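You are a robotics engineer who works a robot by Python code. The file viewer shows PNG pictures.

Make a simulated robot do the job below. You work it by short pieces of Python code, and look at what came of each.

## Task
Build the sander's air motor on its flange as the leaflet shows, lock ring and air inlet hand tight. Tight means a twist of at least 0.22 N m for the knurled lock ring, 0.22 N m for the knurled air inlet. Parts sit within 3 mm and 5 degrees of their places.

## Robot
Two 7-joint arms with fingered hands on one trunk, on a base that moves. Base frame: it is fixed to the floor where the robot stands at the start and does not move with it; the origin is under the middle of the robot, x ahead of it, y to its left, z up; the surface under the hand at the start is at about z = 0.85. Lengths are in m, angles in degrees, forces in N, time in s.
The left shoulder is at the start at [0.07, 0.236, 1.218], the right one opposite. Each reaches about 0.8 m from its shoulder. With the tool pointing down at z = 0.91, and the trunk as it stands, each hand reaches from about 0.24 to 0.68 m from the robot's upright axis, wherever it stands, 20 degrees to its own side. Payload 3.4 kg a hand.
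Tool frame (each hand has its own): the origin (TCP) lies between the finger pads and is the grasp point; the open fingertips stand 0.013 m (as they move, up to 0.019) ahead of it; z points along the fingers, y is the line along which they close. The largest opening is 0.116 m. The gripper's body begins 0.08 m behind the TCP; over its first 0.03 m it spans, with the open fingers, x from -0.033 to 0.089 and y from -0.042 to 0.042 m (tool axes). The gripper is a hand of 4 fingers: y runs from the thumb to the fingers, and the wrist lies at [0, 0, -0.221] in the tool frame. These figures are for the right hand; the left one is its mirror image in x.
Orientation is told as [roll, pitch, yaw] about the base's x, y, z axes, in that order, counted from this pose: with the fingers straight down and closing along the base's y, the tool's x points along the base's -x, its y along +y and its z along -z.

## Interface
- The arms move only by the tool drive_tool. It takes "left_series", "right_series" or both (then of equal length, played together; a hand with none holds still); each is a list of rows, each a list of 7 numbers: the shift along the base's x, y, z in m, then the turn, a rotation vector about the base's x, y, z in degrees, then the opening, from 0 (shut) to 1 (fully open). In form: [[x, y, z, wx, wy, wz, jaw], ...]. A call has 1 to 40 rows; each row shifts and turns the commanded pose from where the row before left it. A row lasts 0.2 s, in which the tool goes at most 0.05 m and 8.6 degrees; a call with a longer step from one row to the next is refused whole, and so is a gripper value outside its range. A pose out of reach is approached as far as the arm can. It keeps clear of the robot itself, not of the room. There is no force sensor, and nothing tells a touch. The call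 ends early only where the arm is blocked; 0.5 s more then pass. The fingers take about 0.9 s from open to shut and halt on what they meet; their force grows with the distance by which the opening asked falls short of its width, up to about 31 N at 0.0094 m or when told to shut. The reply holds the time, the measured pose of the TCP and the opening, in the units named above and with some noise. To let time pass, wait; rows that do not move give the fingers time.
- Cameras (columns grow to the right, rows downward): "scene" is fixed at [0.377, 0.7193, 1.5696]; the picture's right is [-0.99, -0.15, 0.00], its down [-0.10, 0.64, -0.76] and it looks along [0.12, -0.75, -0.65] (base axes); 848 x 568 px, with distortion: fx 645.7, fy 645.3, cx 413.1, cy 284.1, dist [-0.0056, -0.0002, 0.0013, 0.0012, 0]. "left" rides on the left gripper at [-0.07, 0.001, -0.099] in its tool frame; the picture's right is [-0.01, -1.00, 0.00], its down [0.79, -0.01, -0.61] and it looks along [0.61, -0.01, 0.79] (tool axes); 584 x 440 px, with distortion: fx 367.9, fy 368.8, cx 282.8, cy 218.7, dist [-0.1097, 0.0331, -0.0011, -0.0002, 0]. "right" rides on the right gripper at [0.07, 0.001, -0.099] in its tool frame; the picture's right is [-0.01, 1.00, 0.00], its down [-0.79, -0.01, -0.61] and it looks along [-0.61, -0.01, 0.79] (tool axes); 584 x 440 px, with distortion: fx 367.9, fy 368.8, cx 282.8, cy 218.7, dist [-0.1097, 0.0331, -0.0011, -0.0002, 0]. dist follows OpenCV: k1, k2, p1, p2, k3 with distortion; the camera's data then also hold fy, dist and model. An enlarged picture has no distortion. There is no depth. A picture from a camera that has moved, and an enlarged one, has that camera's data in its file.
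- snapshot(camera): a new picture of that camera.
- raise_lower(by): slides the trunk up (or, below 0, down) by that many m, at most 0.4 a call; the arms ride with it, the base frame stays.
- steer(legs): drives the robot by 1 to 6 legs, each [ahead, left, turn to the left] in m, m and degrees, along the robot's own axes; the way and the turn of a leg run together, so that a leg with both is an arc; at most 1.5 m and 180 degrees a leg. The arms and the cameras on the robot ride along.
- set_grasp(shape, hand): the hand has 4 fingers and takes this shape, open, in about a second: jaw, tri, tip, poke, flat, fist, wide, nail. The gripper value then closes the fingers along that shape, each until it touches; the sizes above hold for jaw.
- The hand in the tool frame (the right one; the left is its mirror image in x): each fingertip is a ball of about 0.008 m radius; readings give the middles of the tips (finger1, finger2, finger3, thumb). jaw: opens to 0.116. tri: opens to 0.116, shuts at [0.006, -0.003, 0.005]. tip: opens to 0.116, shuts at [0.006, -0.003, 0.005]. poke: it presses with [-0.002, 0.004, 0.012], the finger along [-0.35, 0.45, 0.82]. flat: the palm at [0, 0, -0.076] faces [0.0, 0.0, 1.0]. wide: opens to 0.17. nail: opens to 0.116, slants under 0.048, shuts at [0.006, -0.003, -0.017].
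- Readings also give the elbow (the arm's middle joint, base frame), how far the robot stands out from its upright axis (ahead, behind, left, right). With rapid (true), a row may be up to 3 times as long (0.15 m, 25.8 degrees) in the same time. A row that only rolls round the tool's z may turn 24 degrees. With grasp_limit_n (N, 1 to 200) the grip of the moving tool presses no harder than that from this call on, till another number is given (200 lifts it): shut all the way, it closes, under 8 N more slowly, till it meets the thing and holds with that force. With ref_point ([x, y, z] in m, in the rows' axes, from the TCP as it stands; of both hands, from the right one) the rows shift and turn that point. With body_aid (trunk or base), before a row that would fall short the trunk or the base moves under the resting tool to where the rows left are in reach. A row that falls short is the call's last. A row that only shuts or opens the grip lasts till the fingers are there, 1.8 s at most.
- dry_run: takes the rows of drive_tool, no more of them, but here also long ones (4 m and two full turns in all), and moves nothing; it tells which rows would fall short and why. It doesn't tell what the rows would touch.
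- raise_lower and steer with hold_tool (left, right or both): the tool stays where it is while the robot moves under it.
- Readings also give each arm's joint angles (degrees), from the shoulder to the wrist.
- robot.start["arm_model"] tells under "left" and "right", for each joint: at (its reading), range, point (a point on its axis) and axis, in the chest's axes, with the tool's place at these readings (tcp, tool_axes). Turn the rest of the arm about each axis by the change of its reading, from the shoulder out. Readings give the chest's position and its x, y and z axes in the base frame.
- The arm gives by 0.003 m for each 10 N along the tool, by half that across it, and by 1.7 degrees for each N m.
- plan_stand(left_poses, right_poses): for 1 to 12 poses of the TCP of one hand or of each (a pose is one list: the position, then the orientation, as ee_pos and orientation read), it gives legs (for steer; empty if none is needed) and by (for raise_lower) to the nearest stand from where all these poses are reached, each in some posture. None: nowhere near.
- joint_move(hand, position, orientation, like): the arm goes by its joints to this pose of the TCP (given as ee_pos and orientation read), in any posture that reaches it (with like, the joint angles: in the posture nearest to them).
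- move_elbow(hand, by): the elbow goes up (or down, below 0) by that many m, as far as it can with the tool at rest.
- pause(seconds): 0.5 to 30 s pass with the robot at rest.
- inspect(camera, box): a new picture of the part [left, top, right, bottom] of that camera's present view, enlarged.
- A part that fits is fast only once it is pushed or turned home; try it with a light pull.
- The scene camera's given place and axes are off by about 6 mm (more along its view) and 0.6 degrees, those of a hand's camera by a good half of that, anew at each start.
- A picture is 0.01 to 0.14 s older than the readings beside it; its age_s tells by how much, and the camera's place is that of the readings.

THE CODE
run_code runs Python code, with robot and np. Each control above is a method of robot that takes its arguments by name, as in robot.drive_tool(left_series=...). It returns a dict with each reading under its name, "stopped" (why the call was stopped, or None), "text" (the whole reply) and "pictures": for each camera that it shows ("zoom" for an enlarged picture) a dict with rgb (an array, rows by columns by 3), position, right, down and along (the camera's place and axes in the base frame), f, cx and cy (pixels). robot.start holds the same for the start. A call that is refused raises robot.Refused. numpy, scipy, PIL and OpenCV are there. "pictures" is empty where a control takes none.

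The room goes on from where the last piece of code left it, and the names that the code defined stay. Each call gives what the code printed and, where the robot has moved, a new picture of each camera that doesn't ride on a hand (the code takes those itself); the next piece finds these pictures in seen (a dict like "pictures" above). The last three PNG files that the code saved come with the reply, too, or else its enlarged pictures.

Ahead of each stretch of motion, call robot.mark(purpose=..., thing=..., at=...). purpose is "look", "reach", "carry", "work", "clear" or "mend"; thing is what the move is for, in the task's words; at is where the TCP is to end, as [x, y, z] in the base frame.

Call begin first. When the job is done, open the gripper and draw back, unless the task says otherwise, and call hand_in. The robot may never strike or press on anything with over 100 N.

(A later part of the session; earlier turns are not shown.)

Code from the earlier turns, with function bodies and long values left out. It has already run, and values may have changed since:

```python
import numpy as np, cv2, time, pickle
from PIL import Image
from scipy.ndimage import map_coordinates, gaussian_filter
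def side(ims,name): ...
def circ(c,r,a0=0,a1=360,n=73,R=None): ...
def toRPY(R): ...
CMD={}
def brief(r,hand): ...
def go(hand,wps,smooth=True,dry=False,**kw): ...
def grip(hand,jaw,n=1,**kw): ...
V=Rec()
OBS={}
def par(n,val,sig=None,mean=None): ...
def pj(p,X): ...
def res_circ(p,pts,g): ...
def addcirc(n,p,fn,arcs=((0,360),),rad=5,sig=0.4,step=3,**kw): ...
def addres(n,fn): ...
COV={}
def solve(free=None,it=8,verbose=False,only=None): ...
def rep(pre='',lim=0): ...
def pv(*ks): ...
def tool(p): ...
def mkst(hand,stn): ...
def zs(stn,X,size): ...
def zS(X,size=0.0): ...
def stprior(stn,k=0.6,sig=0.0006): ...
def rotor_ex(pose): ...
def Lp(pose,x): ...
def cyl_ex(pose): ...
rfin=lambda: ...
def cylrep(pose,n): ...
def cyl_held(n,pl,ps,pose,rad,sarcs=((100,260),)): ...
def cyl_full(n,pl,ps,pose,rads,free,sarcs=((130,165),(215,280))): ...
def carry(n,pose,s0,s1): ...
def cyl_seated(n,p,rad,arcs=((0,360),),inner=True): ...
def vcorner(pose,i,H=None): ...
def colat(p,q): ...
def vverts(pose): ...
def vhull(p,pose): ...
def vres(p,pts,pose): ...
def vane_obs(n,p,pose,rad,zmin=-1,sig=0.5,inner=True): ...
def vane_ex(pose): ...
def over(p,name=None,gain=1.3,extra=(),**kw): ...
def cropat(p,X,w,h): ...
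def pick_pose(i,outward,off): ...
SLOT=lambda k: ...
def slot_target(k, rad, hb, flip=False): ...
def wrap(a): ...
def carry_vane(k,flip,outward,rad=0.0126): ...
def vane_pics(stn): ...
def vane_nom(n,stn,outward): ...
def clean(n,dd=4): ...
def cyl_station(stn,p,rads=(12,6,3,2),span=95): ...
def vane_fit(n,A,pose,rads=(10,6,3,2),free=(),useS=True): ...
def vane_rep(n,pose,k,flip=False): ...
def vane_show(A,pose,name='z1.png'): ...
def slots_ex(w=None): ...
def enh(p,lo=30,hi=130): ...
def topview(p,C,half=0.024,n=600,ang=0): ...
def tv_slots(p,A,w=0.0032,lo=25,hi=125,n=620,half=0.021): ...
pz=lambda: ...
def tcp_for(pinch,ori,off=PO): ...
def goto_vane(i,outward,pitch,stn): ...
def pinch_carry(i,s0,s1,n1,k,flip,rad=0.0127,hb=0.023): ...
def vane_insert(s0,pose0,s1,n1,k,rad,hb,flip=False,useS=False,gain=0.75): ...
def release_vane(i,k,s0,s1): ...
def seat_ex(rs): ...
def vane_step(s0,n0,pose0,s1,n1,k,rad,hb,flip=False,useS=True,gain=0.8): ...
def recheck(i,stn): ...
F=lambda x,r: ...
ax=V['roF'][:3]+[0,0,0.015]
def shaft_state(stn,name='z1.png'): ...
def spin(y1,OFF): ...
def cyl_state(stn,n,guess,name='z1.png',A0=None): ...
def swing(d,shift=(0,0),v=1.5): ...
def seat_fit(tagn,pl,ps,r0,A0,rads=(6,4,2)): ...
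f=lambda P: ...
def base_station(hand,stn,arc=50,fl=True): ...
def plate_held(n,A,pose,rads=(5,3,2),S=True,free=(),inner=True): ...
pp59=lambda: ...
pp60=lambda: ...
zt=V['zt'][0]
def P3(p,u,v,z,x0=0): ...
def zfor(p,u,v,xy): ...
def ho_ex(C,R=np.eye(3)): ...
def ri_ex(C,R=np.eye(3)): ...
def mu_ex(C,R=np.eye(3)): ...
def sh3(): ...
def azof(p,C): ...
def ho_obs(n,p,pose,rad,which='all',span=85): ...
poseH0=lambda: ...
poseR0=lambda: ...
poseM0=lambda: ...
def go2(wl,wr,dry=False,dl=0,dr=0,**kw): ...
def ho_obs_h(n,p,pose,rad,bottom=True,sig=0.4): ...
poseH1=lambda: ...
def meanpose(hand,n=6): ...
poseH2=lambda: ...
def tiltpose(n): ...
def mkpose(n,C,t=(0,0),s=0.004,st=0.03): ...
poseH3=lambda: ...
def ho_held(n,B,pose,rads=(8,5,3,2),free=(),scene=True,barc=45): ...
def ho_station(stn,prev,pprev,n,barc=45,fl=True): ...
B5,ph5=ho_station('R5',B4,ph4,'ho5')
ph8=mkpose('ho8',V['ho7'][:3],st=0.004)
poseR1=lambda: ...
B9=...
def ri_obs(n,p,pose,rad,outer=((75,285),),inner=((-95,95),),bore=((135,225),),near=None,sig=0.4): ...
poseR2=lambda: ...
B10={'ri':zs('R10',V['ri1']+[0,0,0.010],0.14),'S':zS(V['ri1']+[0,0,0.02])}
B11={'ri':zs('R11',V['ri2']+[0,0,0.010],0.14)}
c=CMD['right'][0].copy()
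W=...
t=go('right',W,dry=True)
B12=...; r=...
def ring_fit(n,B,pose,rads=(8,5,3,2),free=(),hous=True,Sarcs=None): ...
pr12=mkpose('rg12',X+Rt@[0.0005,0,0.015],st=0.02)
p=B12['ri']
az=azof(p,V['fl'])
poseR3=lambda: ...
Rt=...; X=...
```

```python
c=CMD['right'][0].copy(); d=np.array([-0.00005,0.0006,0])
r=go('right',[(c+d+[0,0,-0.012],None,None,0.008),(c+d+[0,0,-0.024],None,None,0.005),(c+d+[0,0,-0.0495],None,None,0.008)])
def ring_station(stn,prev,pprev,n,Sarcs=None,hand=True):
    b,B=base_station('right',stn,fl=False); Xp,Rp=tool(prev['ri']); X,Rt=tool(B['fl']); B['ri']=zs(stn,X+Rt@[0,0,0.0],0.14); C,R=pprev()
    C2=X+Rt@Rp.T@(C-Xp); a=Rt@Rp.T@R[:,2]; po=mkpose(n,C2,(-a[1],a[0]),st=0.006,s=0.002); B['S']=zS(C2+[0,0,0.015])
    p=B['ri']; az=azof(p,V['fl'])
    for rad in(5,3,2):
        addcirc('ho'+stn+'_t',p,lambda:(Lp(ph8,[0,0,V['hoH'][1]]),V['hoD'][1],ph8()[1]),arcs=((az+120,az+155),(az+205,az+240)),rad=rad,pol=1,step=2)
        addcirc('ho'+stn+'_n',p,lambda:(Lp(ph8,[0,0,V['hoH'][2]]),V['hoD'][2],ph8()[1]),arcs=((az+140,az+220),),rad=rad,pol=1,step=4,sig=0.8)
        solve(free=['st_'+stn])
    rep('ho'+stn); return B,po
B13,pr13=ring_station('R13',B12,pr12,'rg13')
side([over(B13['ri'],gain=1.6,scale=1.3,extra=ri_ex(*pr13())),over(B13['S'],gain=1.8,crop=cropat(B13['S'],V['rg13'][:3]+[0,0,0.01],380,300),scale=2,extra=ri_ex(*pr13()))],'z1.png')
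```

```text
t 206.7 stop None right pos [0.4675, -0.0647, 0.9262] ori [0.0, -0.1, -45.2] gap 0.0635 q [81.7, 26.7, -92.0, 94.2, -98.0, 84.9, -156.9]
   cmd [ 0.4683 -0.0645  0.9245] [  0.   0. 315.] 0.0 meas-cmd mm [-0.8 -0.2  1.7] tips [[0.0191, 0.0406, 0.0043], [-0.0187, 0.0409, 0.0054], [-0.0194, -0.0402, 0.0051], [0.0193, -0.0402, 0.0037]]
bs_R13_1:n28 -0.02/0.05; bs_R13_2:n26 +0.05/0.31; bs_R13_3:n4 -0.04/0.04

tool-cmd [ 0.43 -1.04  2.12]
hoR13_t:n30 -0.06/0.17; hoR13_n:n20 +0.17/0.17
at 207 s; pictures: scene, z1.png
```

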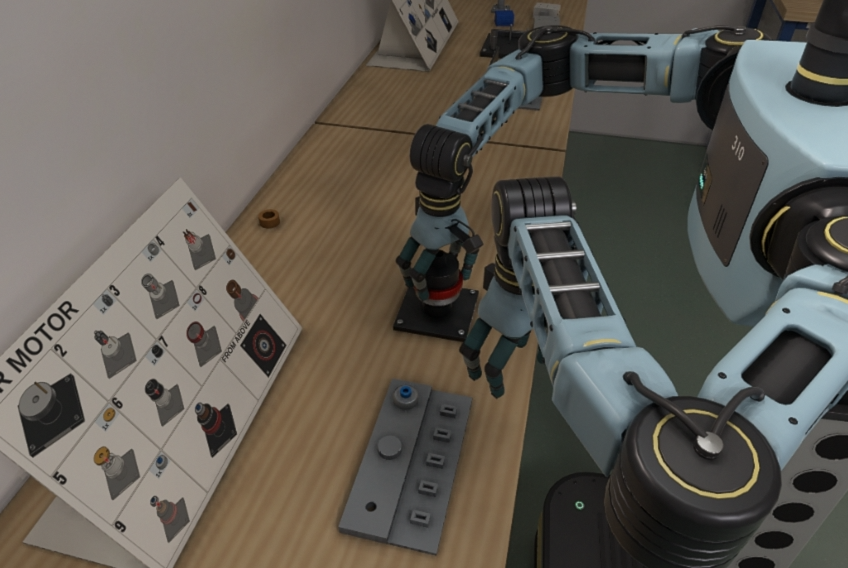

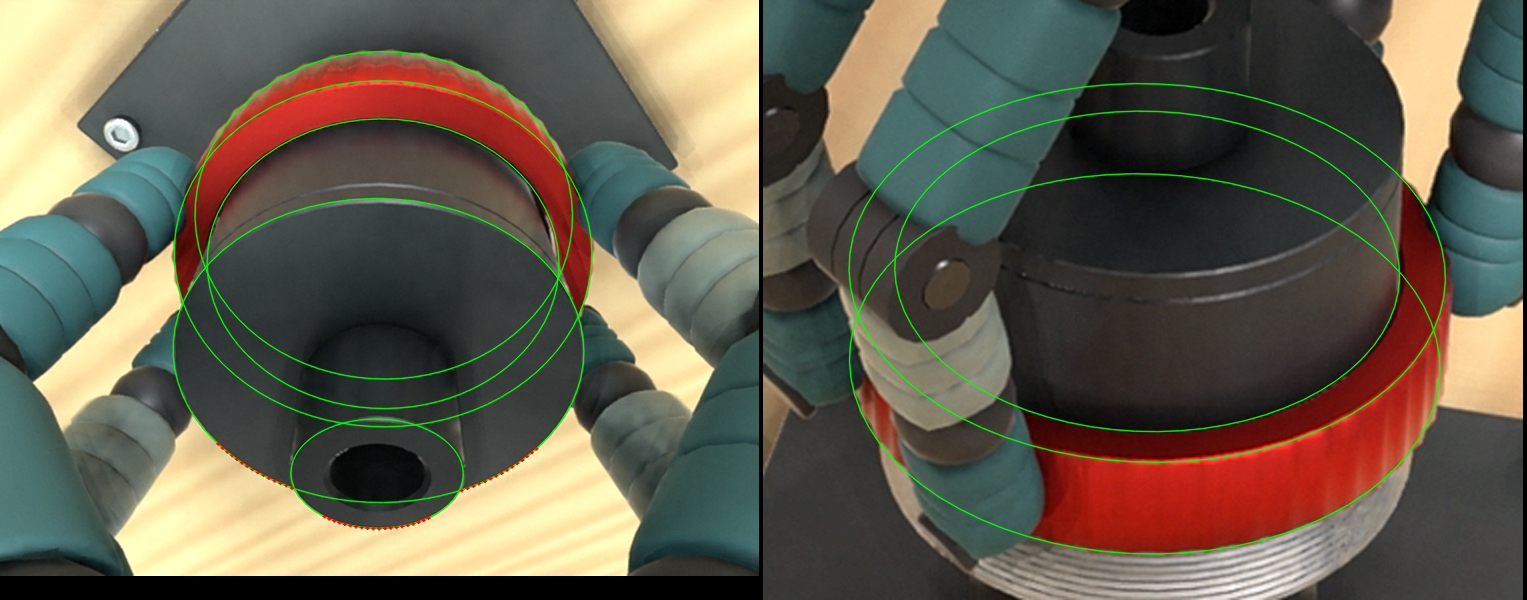

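```python
def notfinger(n,dd=5):
    if n not in OBS: return
    o=OBS[n]; p=o['p']; pts=o['pts']; ok=np.ones(len(pts),bool); red=np.zeros(len(pts),bool)
    for e in((dd,0),(-dd,0),(0,dd),(0,-dd)):
        c=colat(p,pts+e); ok&=(c[:,1]<1.2*c[:,0]+3); red|=(c[:,0]>1.7*c[:,1])
    pts=pts[ok&red]
    if len(pts)<4: OBS.pop(n); return
    o['pts']=pts; o['res']=lambda:res_circ(p,pts,o['fn']())
def occl(p,X):
    # True where the points X are hidden by the right hand's fingers (capsules from the readings)
    return np.zeros(len(X),bool)
def ring_fit2(n,B,pose,rads=(5,3,2),free=(),yaw=None):
    yaw=CMD['right'][1][2] if yaw is None else yaw
    fing=[yaw+a for a in(65,115,245,295)]
    for rad in rads:
        ri_obs(n+'_H',B['ri'],pose,rad,outer=((78,96),(264,282)),inner=((-55,55),),near=None,bore=None)
        p=B['S']; C,R=pose(); az=azof(p,C)
        def free_arcs(a0,a1):
            a=np.arange(a0,a1,2.)+az; ok=np.ones(len(a),bool)
            for f in fing:
                if abs(wrap(f-az))<110: ok&=np.abs(wrap(a-f))>20
            out=[];s0=None
            for i,o_ in enumerate(np.r_[ok,False]):
                if o_ and s0 is None: s0=a[i]
                if not o_ and s0 is not None:
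                    if a[i-1]-s0>5: out.append((s0,a[i-1]))
                    s0=None
            return tuple(out)
        fa=free_arcs(-75,75)
        if fa:
            addcirc(n+'_Sb',p,lambda:(Lp(pose,[0,0,0]),V['riD'][0],pose()[1]),arcs=fa,rad=rad,pol=1,ch=(-1,0.9,0.3),step=1.5,thr=2,sig=0.6); notfinger(n+'_Sb')
            addcirc(n+'_Si',p,lambda:(Lp(pose,[0,0,V['riL'][1]]),V['riL'][0],pose()[1]),arcs=fa,rad=rad,pol=1,ch=(1,-0.9,-0.3),step=2,thr=2); notfinger(n+'_Si')
        solve(free=[n]+list(free))
    X,Rt=tool(B['ri']); C,R=pose()
    rep(n+'_'); print('ring bottom - flange',np.round((V[n][:3]-V['fl'])*1e3,2),'tilt',np.round(np.degrees(V[n][3:5]),2),'sd',np.round(COV[n][:3]*1e3,2),'in tool',np.round(Rt.T@(C-X)*1e3,2),'tool-cmd',np.round((X-CMD['right'][0])*1e3,2),'rpy',np.round(toRPY(Rt),2))
def ring_show(B,pose):
    side([over(B['ri'],gain=1.6,scale=1.2),over(B['S'],gain=1.8,crop=cropat(B['S'],pose()[0]+[0,0,0.01],380,300),scale=1.8)],'z1.png')
ring_fit2('rg13',B13,pr13)
c=CMD['right'][0].copy(); d=np.r_[-(V['rg13'][:2]-V['fl'][:2])*0.7,0]; print(d)
r=go('right',[(c+d+[0,0,-0.006],None,None,0.002)])
B14,pr14=ring_station('R14',B13,pr13,'rg14'); ring_fit2('rg14',B14,pr14); ring_show(B14,pr14)
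```

```text
rg13_H_t:n24 -0.14/0.28; rg13_H_i:n55 -0.02/0.45; rg13_Sb:n53 -0.25/0.45; rg13_Si:n39 +0.29/0.29
ring bottom - flange [0.08 0.37 1.56] tilt [ 0.32 -0.22] sd [0.08 0.09 0.12] in tool [ 0.87  0.47 15.2 ] tool-cmd [ 0.21 -1.17  2.25] rpy [  0.06  -0.04 -45.14]
[-0.0001 -0.0003  0.    ]
t 208.3 stop None right pos [0.4671, -0.0657, 0.9209] ori [0.1, -0.2, -45.2] gap 0.0635 q [81.3, 26.7, -92.3, 94.0, -98.5, 84.4, -157.0]
   cmd [ 0.4683 -0.0648  0.9185] [  0.   0. 315.] 0.0 meas-cmd mm [-1.2 -0.9  2.4] tips [[0.0191, 0.0406, 0.0043], [-0.0187, 0.0409, 0.0054], [-0.0194, -0.0402, 0.0051], [0.0193, -0.0402, 0.0037]]
bs_R14_1:n28 -0.02/0.08; bs_R14_2:n26 -0.01/0.28; bs_R14_3:n4 -0.08/0.08

tool-cmd [ 0.47 -1.19  3.53]
hoR14_t:n28 -0.04/0.21; hoR14_n:n20 +0.02/0.05
rg14_H_t:n24 -0.40/0.44; rg14_H_i:n55 +0.04/0.49; rg14_Sb:n52 -0.50/0.52; rg14_Si:n39 +0.15/0.26
ring bottom - flange [ 0.01 -0.11 -2.59] tilt [ 0.36 -0.23] sd [0.08 0.09 0.12] in tool [ 0.93  0.45 14.77] tool-cmd [ 0.23 -1.4   3.68] rpy [  0.1   -0.14 -45.17]
at 208 s; pictures: scene, z1.png
```

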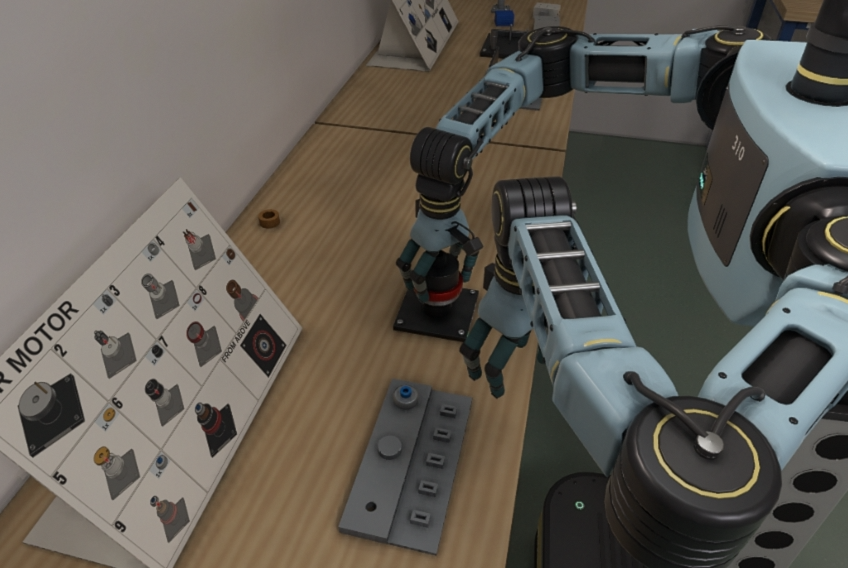

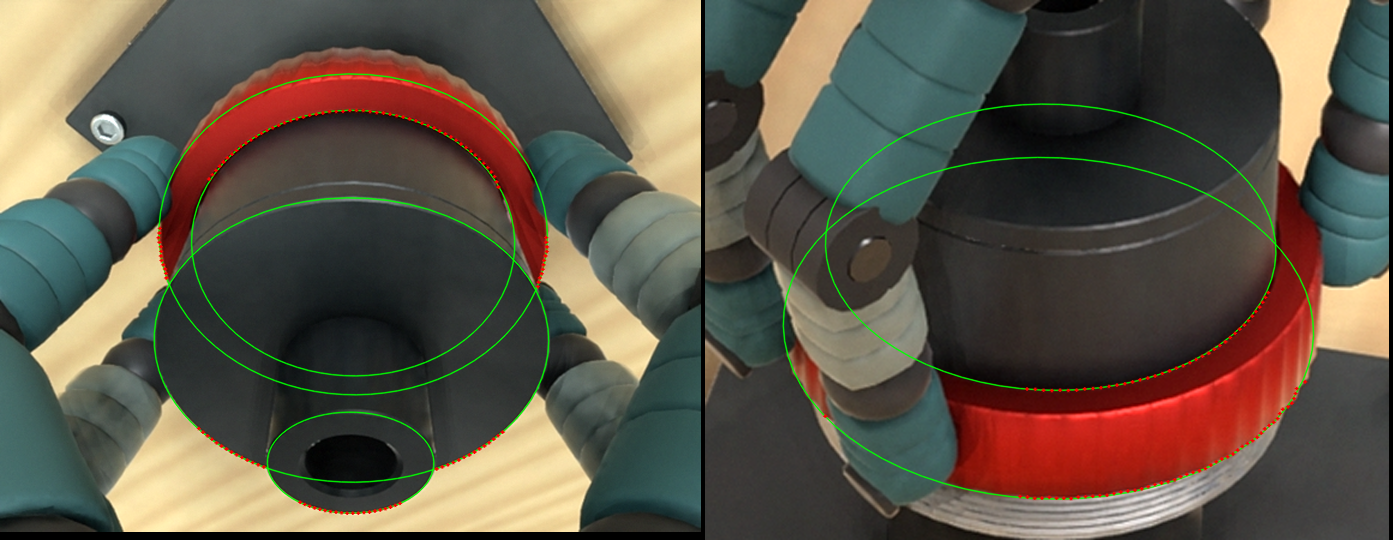

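```python
def roll(hand,dyaw,dz=0.0,step=18.0,jaw=None,dxy=(0,0),**kw):
    n=int(np.ceil(abs(dyaw)/step))+1; w=np.ones(n); w[0]=w[-1]=0.5; w/=w.sum()
    j=CMD[hand][2] if jaw is None else jaw
    rows=[[float(dxy[0]*a),float(dxy[1]*a),float(dz*a),0.,0.,float(dyaw*a),float(j)] for a in w]
    r=robot.drive_tool(**{hand+'_series':rows},**kw)
    CMD[hand][0]=CMD[hand][0]+[dxy[0],dxy[1],dz]; CMD[hand][1]=CMD[hand][1]+[0,0,dyaw]; CMD[hand][2]=float(j); brief(r,hand); return r
robot.mark(purpose='work',thing='lock ring',at=[0.4683,-0.0651,0.919])
try:
    r=roll('right',-315,dz=-0.0015,step=16,dxy=(0.0003,-0.0001))
    B15,pr15=ring_station('R15',B14,pr14,'rg15'); ring_fit2('rg15',B15,pr15); ring_show(B15,pr15)
except robot.Refused as e: print('refused',e)
```

```text
t 213.2 stop None right pos [0.4683, -0.0638, 0.9199] ori [-0.2, -0.3, 0.2] gap 0.0639 q [65.3, 25.0, -73.5, 94.1, -112.4, 96.5, 154.3]
   cmd [ 0.4686 -0.0649  0.917 ] [0. 0. 0.] 0.0 meas-cmd mm [-0.3  1.1  2.9] tips [[0.0191, 0.0406, 0.0043], [-0.0188, 0.0398, 0.0056], [-0.0194, -0.0402, 0.0051], [0.0193, -0.0402, 0.0037]]
bs_R15_1:n17 -0.06/0.11; bs_R15_3:n21 -0.07/0.11

tool-cmd [-0.42 -0.36  3.72]
hoR15_t:n28 -0.01/0.18; hoR15_n:n20 -0.00/0.03
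rg15_H_t:n24 -0.26/0.39; rg15_H_i:n55 -0.46/0.53; rg15_Sb:n36 -0.52/0.54; rg15_Si:n19 +0.47/0.47
ring bottom - flange [ 0.01 -0.2  -3.94] tilt [ 0.11 -0.27] sd [0.12 0.05 0.1 ] in tool [ 0.79  0.28 14.67] tool-cmd [ 0.34 -0.66  3.73] rpy [-0.19 -0.32  0.18]
at 213 s; pictures: scene, z1.png
```

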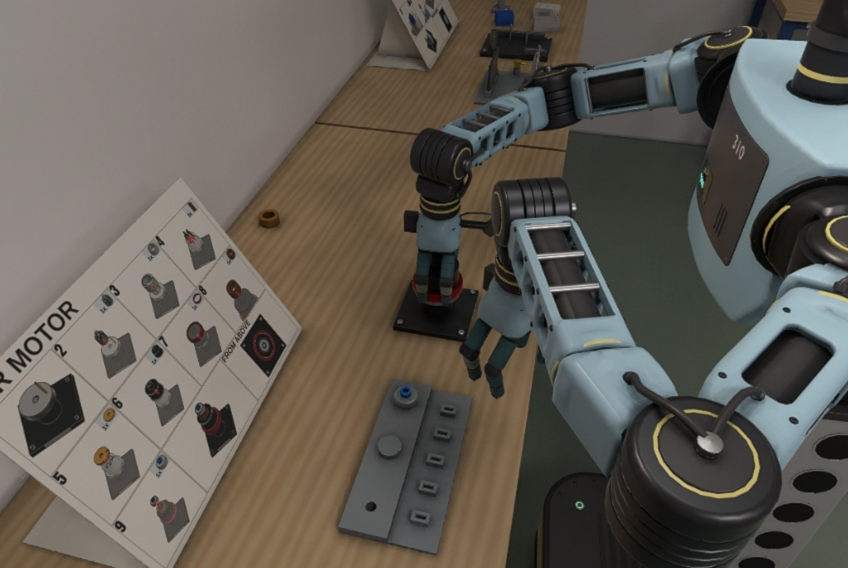

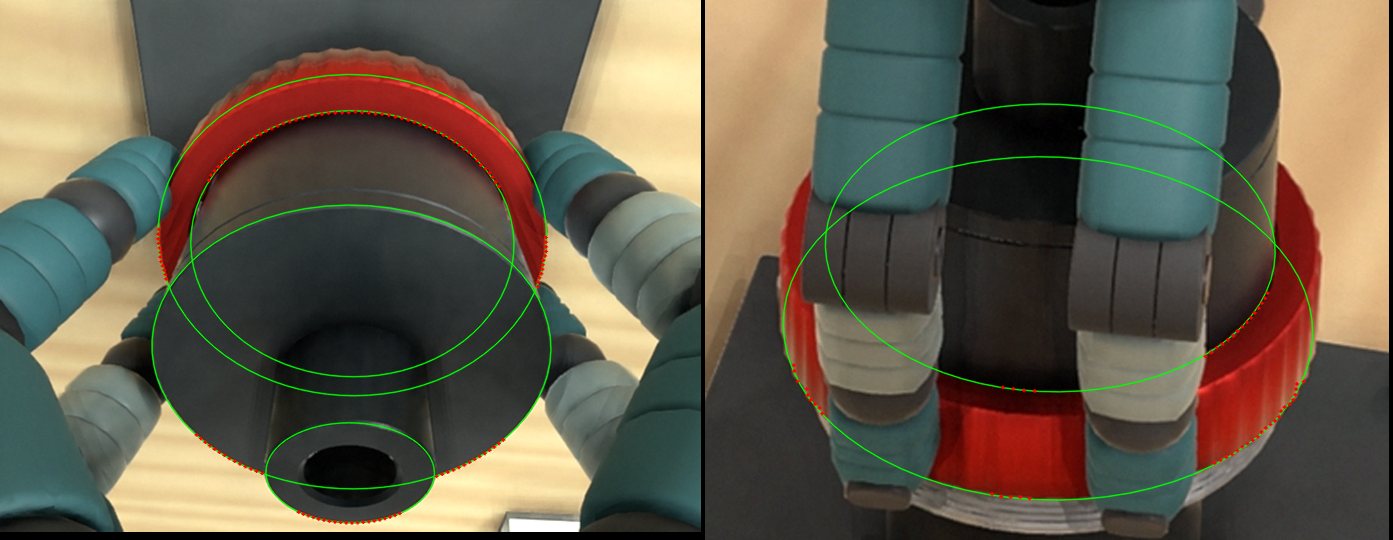

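```python
def prof(p,pose,r,z0,z1,a0,a1,n=161):
    zs_=np.linspace(z0,z1,n); out=[]
    for z in zs_:
        q=pj(p,circ(Lp(pose,[0,0,z]),r,a0,a1,40,pose()[1])); out.append(np.stack([map_coordinates(p['rgb'][...,c].astype(float),[q[:,1],q[:,0]],order=1) for c in range(3)],-1).mean(0))
    return zs_,np.array(out)
import matplotlib; matplotlib.use('Agg'); import matplotlib.pyplot as plt
fig,ax=plt.subplots(2,3,figsize=(17,8)); ax=ax.ravel()
az=azof(B12['S'],V['fl'])
for a_,(p,po,r_,z0,z1,a0,a1,t) in zip(ax,[(B12['S'],pr12,0.0332,0.006,0.019,az+150,az+185,'ring lip scene'),(B12['ri'],pr12,0.0332,0.006,0.019,azof(B12['ri'],V['fl'])+160,azof(B12['ri'],V['fl'])+200,'ring lip hand'),(B11['ri'],poseR3,0.0332,0.006,0.019,azof(B11['ri'],V['ri3'])+160,azof(B11['ri'],V['ri3'])+200,'ring lip hand table'),(B5['S'],ph5,0.0352,-0.002,0.008,az-15,az+15,'hous lip scene'),(B5['ho'],ph5,0.0352,-0.002,0.008,170,210,'hous lip hand'),(B9['S'],ph8,0.0354,-0.016,0.008,az-12,az+12,'thread')]):
    z,c_=prof(p,po,r_,z0,z1,a0,a1,241); a_.plot(z*1e3,c_); a_.set_title(t); a_.grid()
plt.tight_layout(); plt.savefig('z1.png',dpi=90)
```

```text
Traceback (most recent call last):
  File "code130", line 6, in <module>
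    import matplotlib; matplotlib.use('Agg'); import matplotlib.pyplot as plt
    ^^^^^^^^^^^^^^^^^
ModuleNotFoundError: No module named 'matplotlib'
at 213 s; pictures: none, as the robot has not moved
```

```python
def unwrap(p,pose,r,z0,z1,a0,a1,pxmm=25,w=280,gain=2.0):
    n=int((z1-z0)*1e3*pxmm)+1; zs_=np.linspace(z1,z0,n); a=np.radians(np.linspace(a0,a1,w)); C,R=pose()
    Q=np.stack([np.tile(r*np.cos(a),(n,1)),np.tile(r*np.sin(a),(n,1)),np.tile(zs_[:,None],(1,w))],-1).reshape(-1,3)@R.T+C
    q=pj(p,Q).reshape(n,w,2).astype(np.float32); im=cv2.remap(p['rgb'],q[...,0],q[...,1],cv2.INTER_CUBIC); im=np.ascontiguousarray(np.clip(im*gain,0,255).astype(np.uint8))
    for z in range(int(np.ceil(z0*1e3)),int(z1*1e3)+1):
        y=int(round((z1*1e3-z)*pxmm)); cv2.line(im,(0,y),(14,y),(0,255,0),1); cv2.putText(im,str(z),(16,y+4),0,0.4,(0,255,255),1)
    return im
az=azof(B12['S'],V['fl']); a12=azof(B12['ri'],V['fl']); a11=azof(B11['ri'],V['ri3'])
side([unwrap(B12['S'],pr12,0.0332,0.002,0.019,az+150,az+185),unwrap(B12['ri'],pr12,0.0332,0.002,0.019,a12+160,a12+200),unwrap(B11['ri'],poseR3,0.0332,0.002,0.019,a11+160,a11+200),unwrap(B5['S'],ph5,0.0352,-0.004,0.012,az-15,az+15,gain=3),unwrap(B5['ho'],ph5,0.0352,-0.004,0.012,170,210,gain=3),unwrap(B9['S'],ph8,0.0354,-0.016,0.008,az-12,az+12,gain=1.8)],'z1.png')
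```

```text
at 213 s; pictures: z1.png
```

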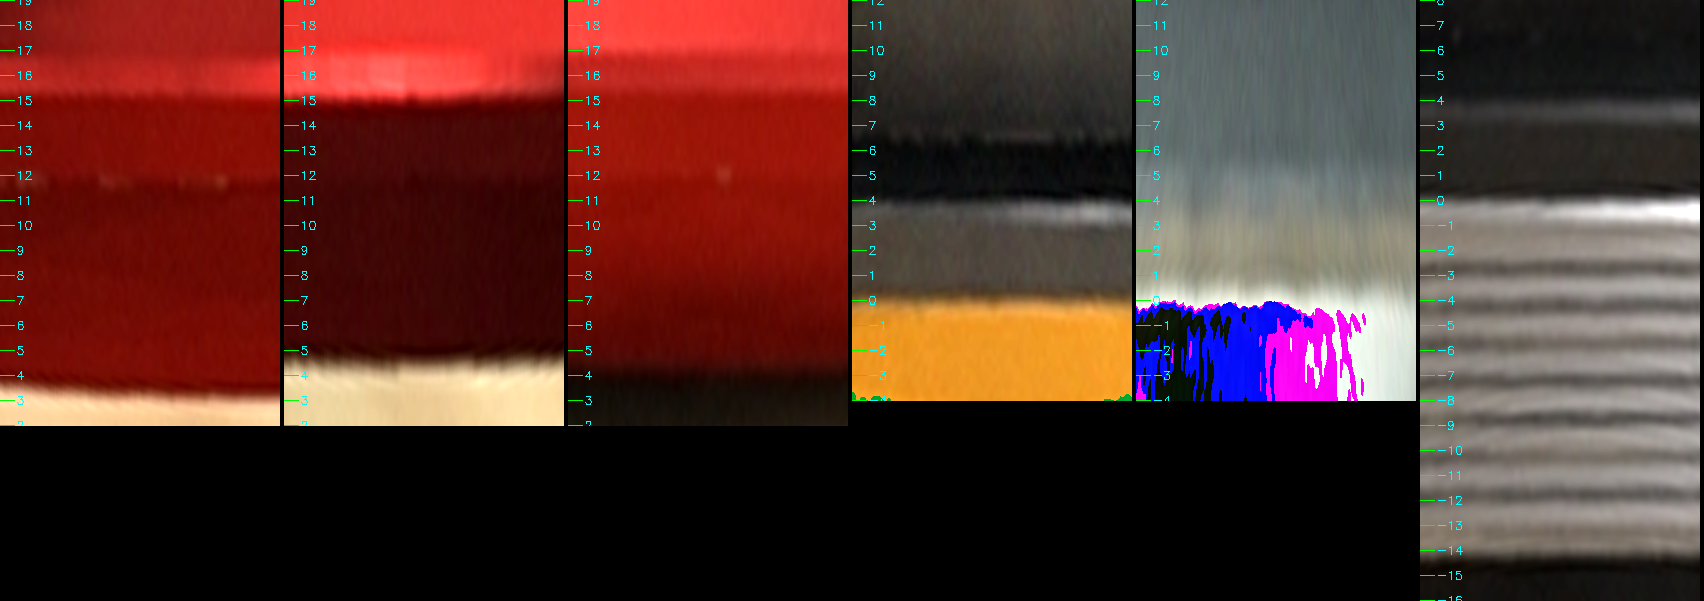

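```python
def rrows(dyaw,dz,step,j):
    n=int(np.ceil(abs(dyaw)/step))+1; w=np.ones(n); w[0]=w[-1]=0.5; w/=w.sum()
    return [[0.,0.,float(dz*a),0.,0.,float(dyaw*a),float(j)] for a in w]
def windback(hand,dyaw,jaw,dz=0.0,**kw):
    rows=[[0,0,0,0,0,0,float(jaw)]]+rrows(dyaw,dz,23.0,jaw)
    r=robot.drive_tool(**{hand+'_series':rows},**kw); CMD[hand][0]=CMD[hand][0]+[0,0,dz]; CMD[hand][1]=CMD[hand][1]+[0,0,dyaw]; CMD[hand][2]=float(jaw); brief(r,hand); return r
def stroke(hand,dyaw,dz,step=18.0,**kw):
    rows=[[0,0,0,0,0,0,0.]]+rrows(dyaw,dz,step,0.0)
    r=robot.drive_tool(**{hand+'_series':rows},**kw); CMD[hand][0]=CMD[hand][0]+[0,0,dz]; CMD[hand][1]=CMD[hand][1]+[0,0,dyaw]; CMD[hand][2]=0.0; brief(r,hand); return r
def ring_station2(stn,z,n):
    b,B=base_station('right',stn,fl=False); X,Rt=tool(B['fl']); B['ri']=zs(stn,X,0.14)
    po=mkpose(n,V['fl']+[0,0,z],(0,0),st=0.004,s=0.002); B['S']=zS(V['fl']+[0,0,0.01]); p=B['ri']; az=azof(p,V['fl'])
    for rad in(5,3,2):
        addcirc('ho'+stn+'_t',p,lambda:(Lp(ph8,[0,0,V['hoH'][1]]),V['hoD'][1],ph8()[1]),arcs=((az+120,az+155),(az+205,az+240)),rad=rad,pol=1,step=2)
        addcirc('ho'+stn+'_n',p,lambda:(Lp(ph8,[0,0,V['hoH'][2]]),V['hoD'][2],ph8()[1]),arcs=((az+140,az+220),),rad=rad,pol=1,step=4,sig=0.8)
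        solve(free=['st_'+stn])
    ring_fit2(n,B,po); return B,po
r=windback('right',320,0.70,dz=0.0003)
B16,pr16=ring_station2('R16',-0.004,'rg16'); ring_show(B16,pr16)
```

```text
t 217.6 stop None right pos [0.4652, -0.065, 0.9193] ori [0.1, -0.3, -40.0] gap 0.0805 q [81.3, 26.9, -93.1, 94.3, -98.7, 83.4, -161.9]
   cmd [ 0.4686 -0.0649  0.9173] [  0.   0. 320.] 0.7 meas-cmd mm [-3.4 -0.1  2. ] tips [[0.019, 0.0496, 0.0034], [-0.0193, 0.0483, 0.0049], [-0.0194, -0.0494, 0.0047], [0.0182, -0.0491, 0.0041]]
bs_R16_1:n22 -0.00/0.05; bs_R16_3:n5 +0.01/0.15

tool-cmd [-0.51 -0.95  1.25]
rg16_H_t:n24 -0.53/0.54; rg16_H_i:n55 +0.26/0.38; rg16_Sb:n48 -0.63/0.65; rg16_Si:n37 +0.18/0.22
ring bottom - flange [-0.21 -0.06 -3.76] tilt [ 0.24 -0.07] sd [0.08 0.08 0.11] in tool [ 0.13  0.83 12.8 ] tool-cmd [-1.07 -1.05  1.74] rpy [  0.27  -0.09 -40.04]
at 218 s; pictures: scene, z1.png
```

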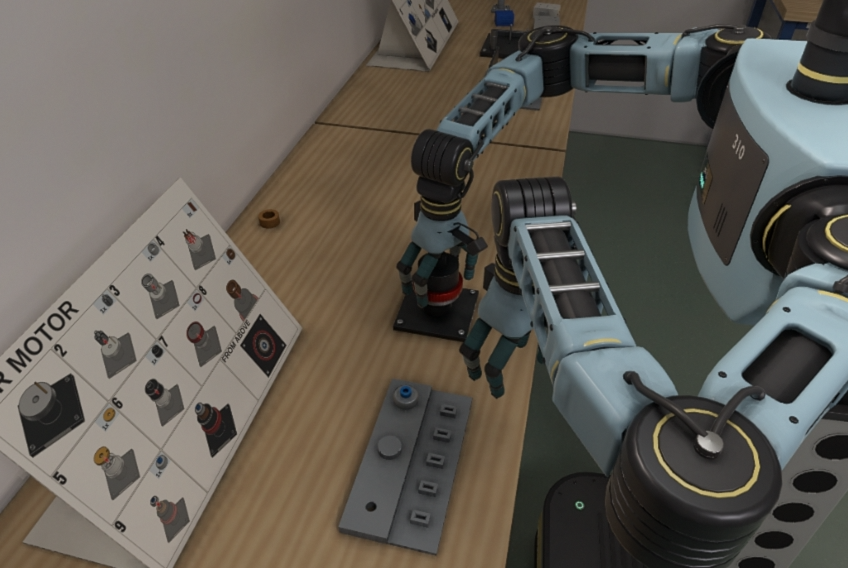

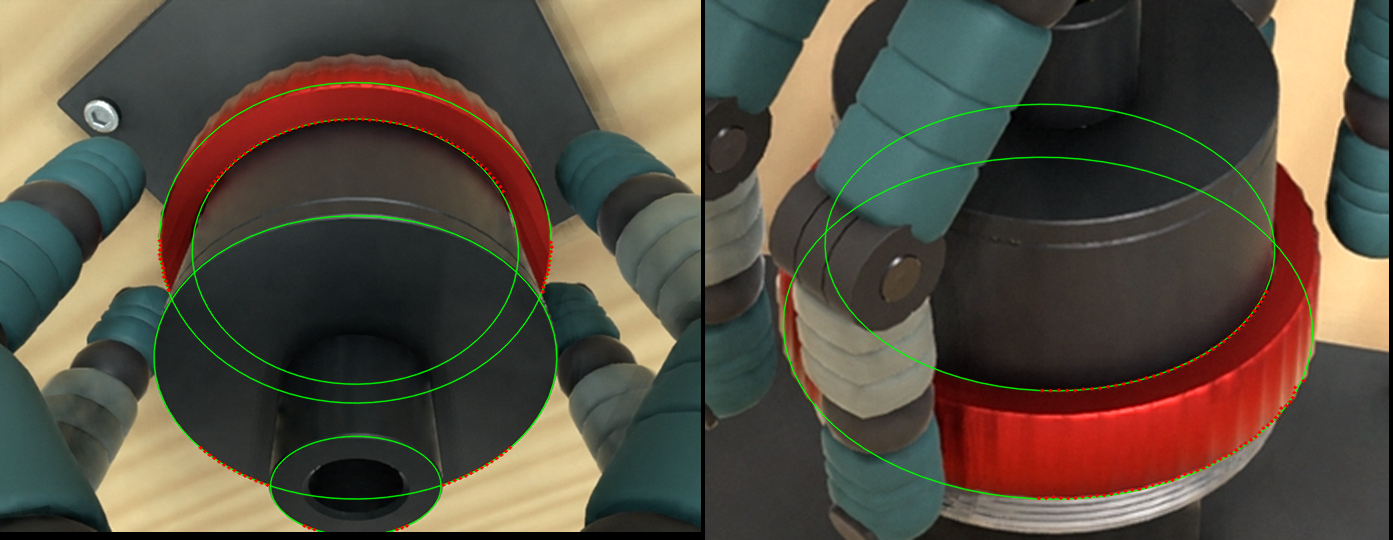

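```python
r=stroke('right',-326,-0.0016,step=19,grasp_limit_n=12)
B17,pr17=ring_station2('R17',-0.0052,'rg17'); ring_show(B17,pr17)
```

```text
t 222.6 stop None right pos [0.4669, -0.0648, 0.9169] ori [0.2, 0.0, -5.9] gap 0.0631 q [64.9, 25.1, -73.3, 94.0, -112.3, 96.3, 160.2]
   cmd [ 0.4686 -0.0649  0.9157] [ 0.  0. -6.] 0.0 meas-cmd mm [-1.7  0.1  1.2] tips [[0.0192, 0.0407, 0.0041], [-0.019, 0.0408, 0.0046], [-0.0191, -0.0398, 0.0053], [0.0182, -0.0399, 0.0036]]
bs_R17_1:n19 -0.01/0.13; bs_R17_3:n17 -0.03/0.07

tool-cmd [-0.49 -0.76  1.54]
rg17_H_t:n24 -0.30/0.39; rg17_H_i:n55 -0.17/0.49; rg17_Sb:n29 -0.53/0.54; rg17_Si:n24 +0.36/0.38
ring bottom - flange [-0.11 -0.24 -5.24] tilt [ 0.06 -0.05] sd [0.1  0.05 0.1 ] in tool [ 0.17  0.34 12.54] tool-cmd [-0.33 -0.88  1.59] rpy [ 0.25  0.09 -5.99]
at 223 s; pictures: scene, z1.png
```

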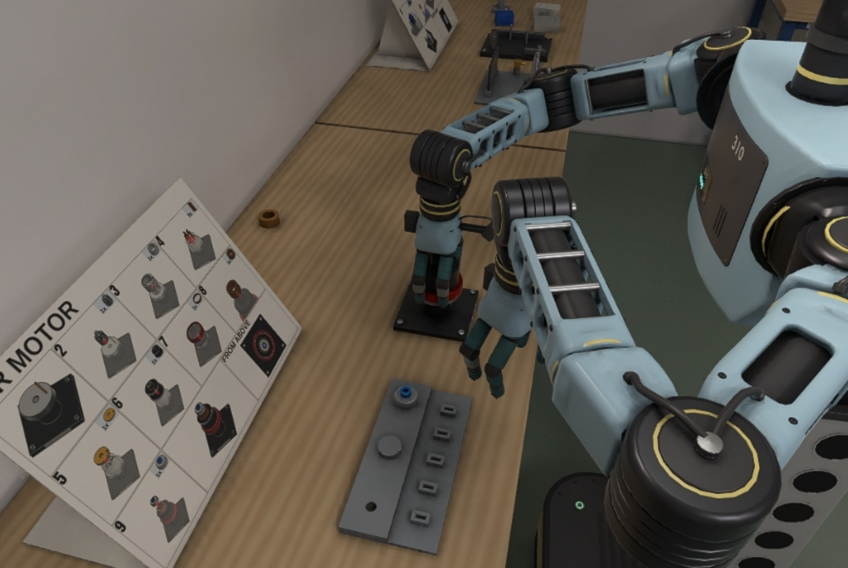

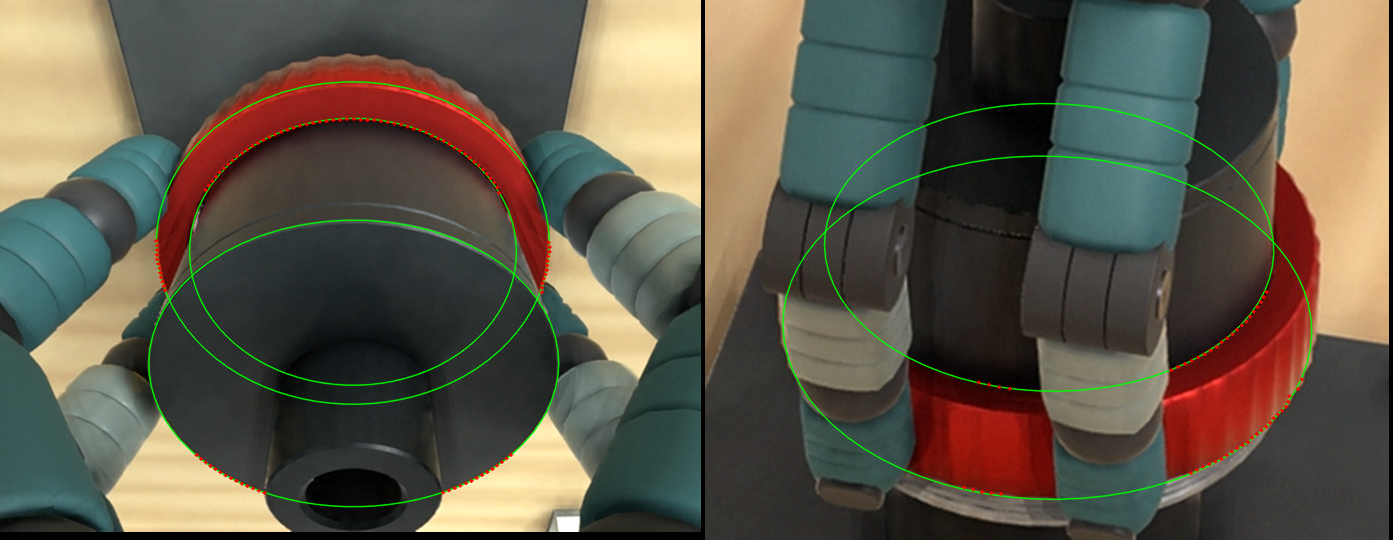

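```python
r=windback('right',326,0.70)
B18,pr18=ring_station2('R18',-0.0052,'rg18')
r=stroke('right',-326,-0.0014,step=19)
B19,pr19=ring_station2('R19',-0.0066,'rg19'); ring_show(B19,pr19)
def knurl(B,pose,r=0.0396,z0=-0.004,z1=0.018,span=50):
    p=B['ri']; X,Rt=tool(p); a=np.degrees(np.arctan2(Rt[1,0],Rt[0,0]))
    return unwrap(p,pose,r,z0,z1,a-span,a+span,pxmm=6,w=1400,gain=1.5)
Image.fromarray(np.vstack([knurl(b_,p_) for b_,p_ in((B14,pr14),(B15,pr15),(B16,pr16),(B17,pr17),(B18,pr18),(B19,pr19))])).save('z2.png')
```

```text
t 227.2 stop None right pos [0.4672, -0.0651, 0.9167] ori [0.2, 0.0, -40.0] gap 0.0808 q [81.4, 26.8, -93.3, 93.9, -98.5, 83.3, -162.2]
   cmd [ 0.4686 -0.0649  0.9157] [  0.   0. 320.] 0.7 meas-cmd mm [-1.4 -0.2  1. ] tips [[0.0198, 0.0493, 0.0045], [-0.0187, 0.0491, 0.0046], [-0.0192, -0.0493, 0.0042], [0.0196, -0.0493, 0.0035]]
bs_R18_1:n22 +0.01/0.14; bs_R18_2:n26 -0.06/0.23; bs_R18_3:n5 -0.04/0.05

tool-cmd [ 0.3  -1.11  1.06]
rg18_H_t:n24 -0.44/0.49; rg18_H_i:n55 -0.00/0.48; rg18_Sb:n49 -0.48/0.53; rg18_Si:n37 +0.29/0.39
ring bottom - flange [ 0.06 -0.23 -5.32] tilt [ 0.2  -0.05] sd [0.08 0.07 0.11] in tool [ 0.88  0.32 12.27] tool-cmd [ 0.14 -1.3   1.25] rpy [  0.18   0.02 -40.02]
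t 232.6 stop None right pos [0.4685, -0.0669, 0.9148] ori [-0.3, 0.1, -6.1] gap 0.0634 q [65.2, 24.9, -73.9, 93.5, -112.3, 96.1, 160.3]
   cmd [ 0.4686 -0.0649  0.9143] [ 0.  0. -6.] 0.0 meas-cmd mm [-0.1 -2.   0.5] tips [[0.0187, 0.0415, 0.0054], [-0.0187, 0.04, 0.0041], [-0.0186, -0.0397, 0.0058], [0.0187, -0.0399, 0.005]]
bs_R19_1:n17 +0.01/0.13; bs_R19_3:n17 +0.00/0.05

tool-cmd [-0.66 -0.92  0.97]
rg19_H_t:n24 -0.26/0.40; rg19_H_i:n55 +0.23/0.28; rg19_Sb:n31 -0.71/0.73; rg19_Si:n24 +0.26/0.26
ring bottom - flange [-0.16 -0.26 -6.58] tilt [ 0.04 -0.07] sd [0.1  0.05 0.11] in tool [ 0.61  0.53 11.93] tool-cmd [ 0.03 -1.06  1.05] rpy [-0.12  0.04 -6.14]
at 233 s; pictures: scene, z1.png, z2.png
```

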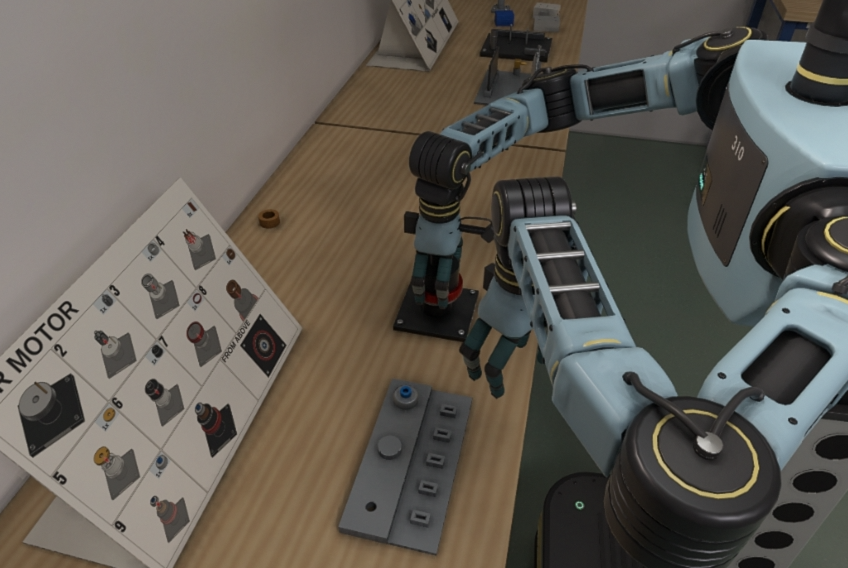

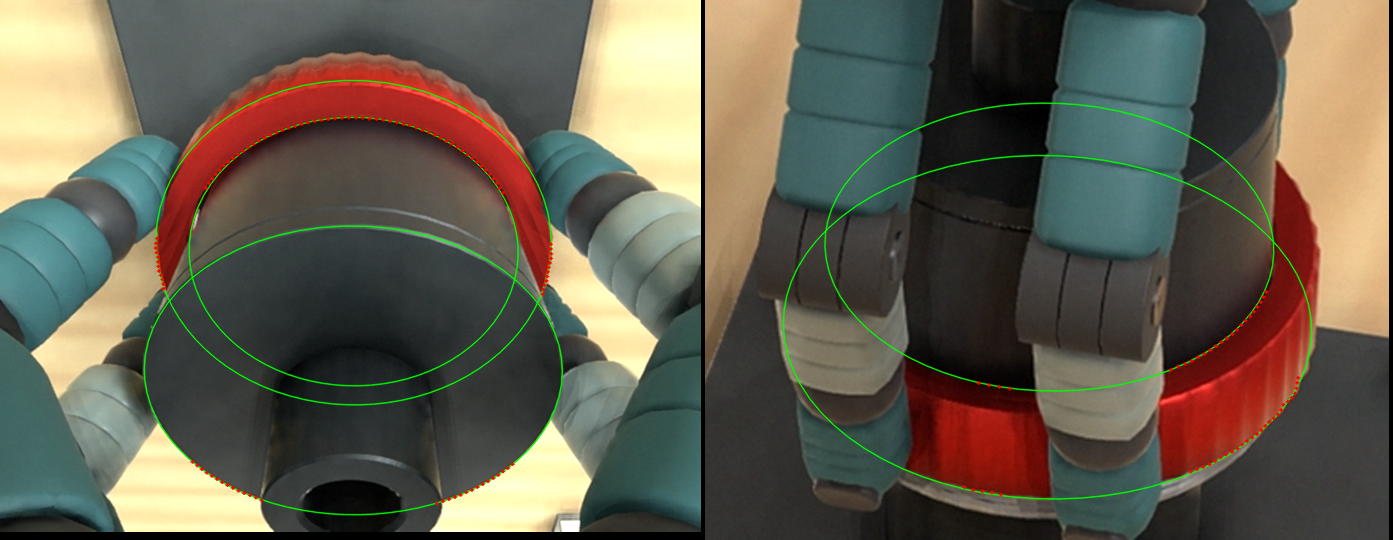

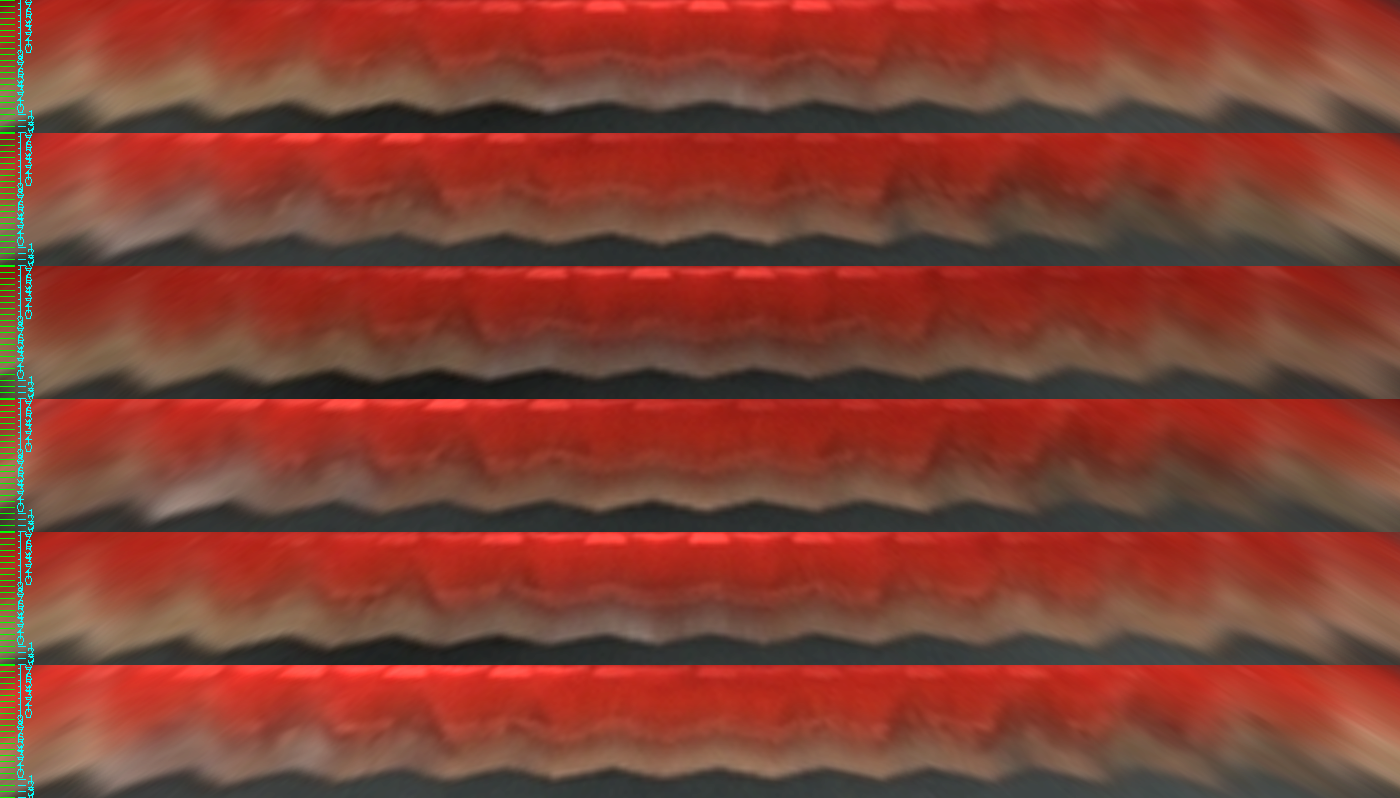

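```python
def kphase(B,pose,N=48,r=0.0396,span=37.5,z0=-0.002,z1=0.002,key='ri'):
    p=B[key]; X,Rt=tool(p); a0=np.arctan2(Rt[1,0],Rt[0,0]); a=np.radians(np.linspace(-span,span,300,endpoint=False)); C,R=pose(); s=0
    for z in np.linspace(z0,z1,9):
        q=pj(p,C+np.c_[r*np.cos(a+a0),r*np.sin(a+a0),0*a+z]@R.T); s=s+map_coordinates(p['rgb'][...,0].astype(float),[q[:,1],q[:,0]],order=1)
    s=s-np.polyval(np.polyfit(a,s,3),a); f=(s*np.exp(1j*N*a)).sum(); ph=np.degrees(np.angle(f))/N
    return ph,(ph+np.degrees(a0))%(360/N)
for b_,p_ in((B14,pr14),(B15,pr15),(B16,pr16),(B17,pr17),(B18,pr18),(B19,pr19)): print(np.round(kphase(b_,p_),2))
r=windback('right',328,0.70,dz=0.0005)
B20,pr20=ring_station2('R20',-0.0066,'rg20'); print('knurl',np.round(kphase(B20,pr20),2))
r=stroke('right',-262,-0.0011,step=17)
B21,pr21=ring_station2('R21',-0.0077,'rg21'); print('knurl',np.round(kphase(B21,pr21),2)); ring_show(B21,pr21)
```

```text
[-3.06  4.27]
[-2.95  4.73]
[0.11 5.06]
[0.29 1.8 ]
[-3.12  1.86]
[-2.61  6.25]
t 237.2 stop None right pos [0.4681, -0.0648, 0.9144] ori [-0.2, -0.3, -37.9] gap 0.0814 q [81.4, 26.6, -93.5, 93.9, -98.5, 83.3, -164.0]
   cmd [ 0.4686 -0.0649  0.9148] [  0.   0. 322.] 0.7 meas-cmd mm [-0.5  0.1 -0.4] tips [[0.0188, 0.0498, 0.0049], [-0.0191, 0.0488, 0.0052], [-0.019, -0.0487, 0.005], [0.019, -0.0486, 0.0039]]
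bs_R20_1:n21 +0.06/0.17; bs_R20_3:n6 +0.00/0.02

tool-cmd [-0.27 -0.85  0.37]
rg20_H_t:n24 -0.54/0.59; rg20_H_i:n55 +0.28/0.28; rg20_Sb:n48 -0.74/0.74; rg20_Si:n36 +0.01/0.20
ring bottom - flange [-0.27 -0.03 -6.41] tilt [ 0.26 -0.09] sd [0.08 0.08 0.11] in tool [ 0.48  0.56 12.1 ] tool-cmd [-0.62 -0.96  0.88] rpy [ -0.09  -0.17 -38.1 ]
knurl [-0.36  6.54]
t 242.0 stop None right pos [0.4663, -0.0672, 0.9136] ori [0.1, 0.1, 61.7] gap 0.0632 q [70.2, 26.3, -80.0, 93.9, -107.6, 92.1, 94.0]
   cmd [ 0.4686 -0.0649  0.9137] [ 0.  0. 60.] 0.0 meas-cmd mm [-2.3 -2.3 -0.1] tips [[0.019, 0.0392, 0.0053], [-0.0188, 0.0425, 0.0043], [-0.0192, -0.0411, 0.005], [0.0187, -0.0395, 0.0041]]
bs_R21_0:n10 +0.01/0.04; bs_R21_2:n20 +0.03/0.17

tool-cmd [-0.59 -0.35  0.27]
rg21_H_t:n24 -1.27/1.27; rg21_H_i:n55 -0.27/0.28; rg21_Sb:n50 -0.84/0.84; rg21_Si:n41 -0.01/0.05
ring bottom - flange [ 0.17 -0.05 -6.8 ] tilt [ 0.13 -0.16] sd [0.07 0.09 0.06] in tool [-1.47  0.2  10.7 ] tool-cmd [-0.72 -1.65  0.2 ] rpy [-0.01  0.09 61.73]
knurl [2.66 4.39]
at 242 s; pictures: scene, z1.png
```

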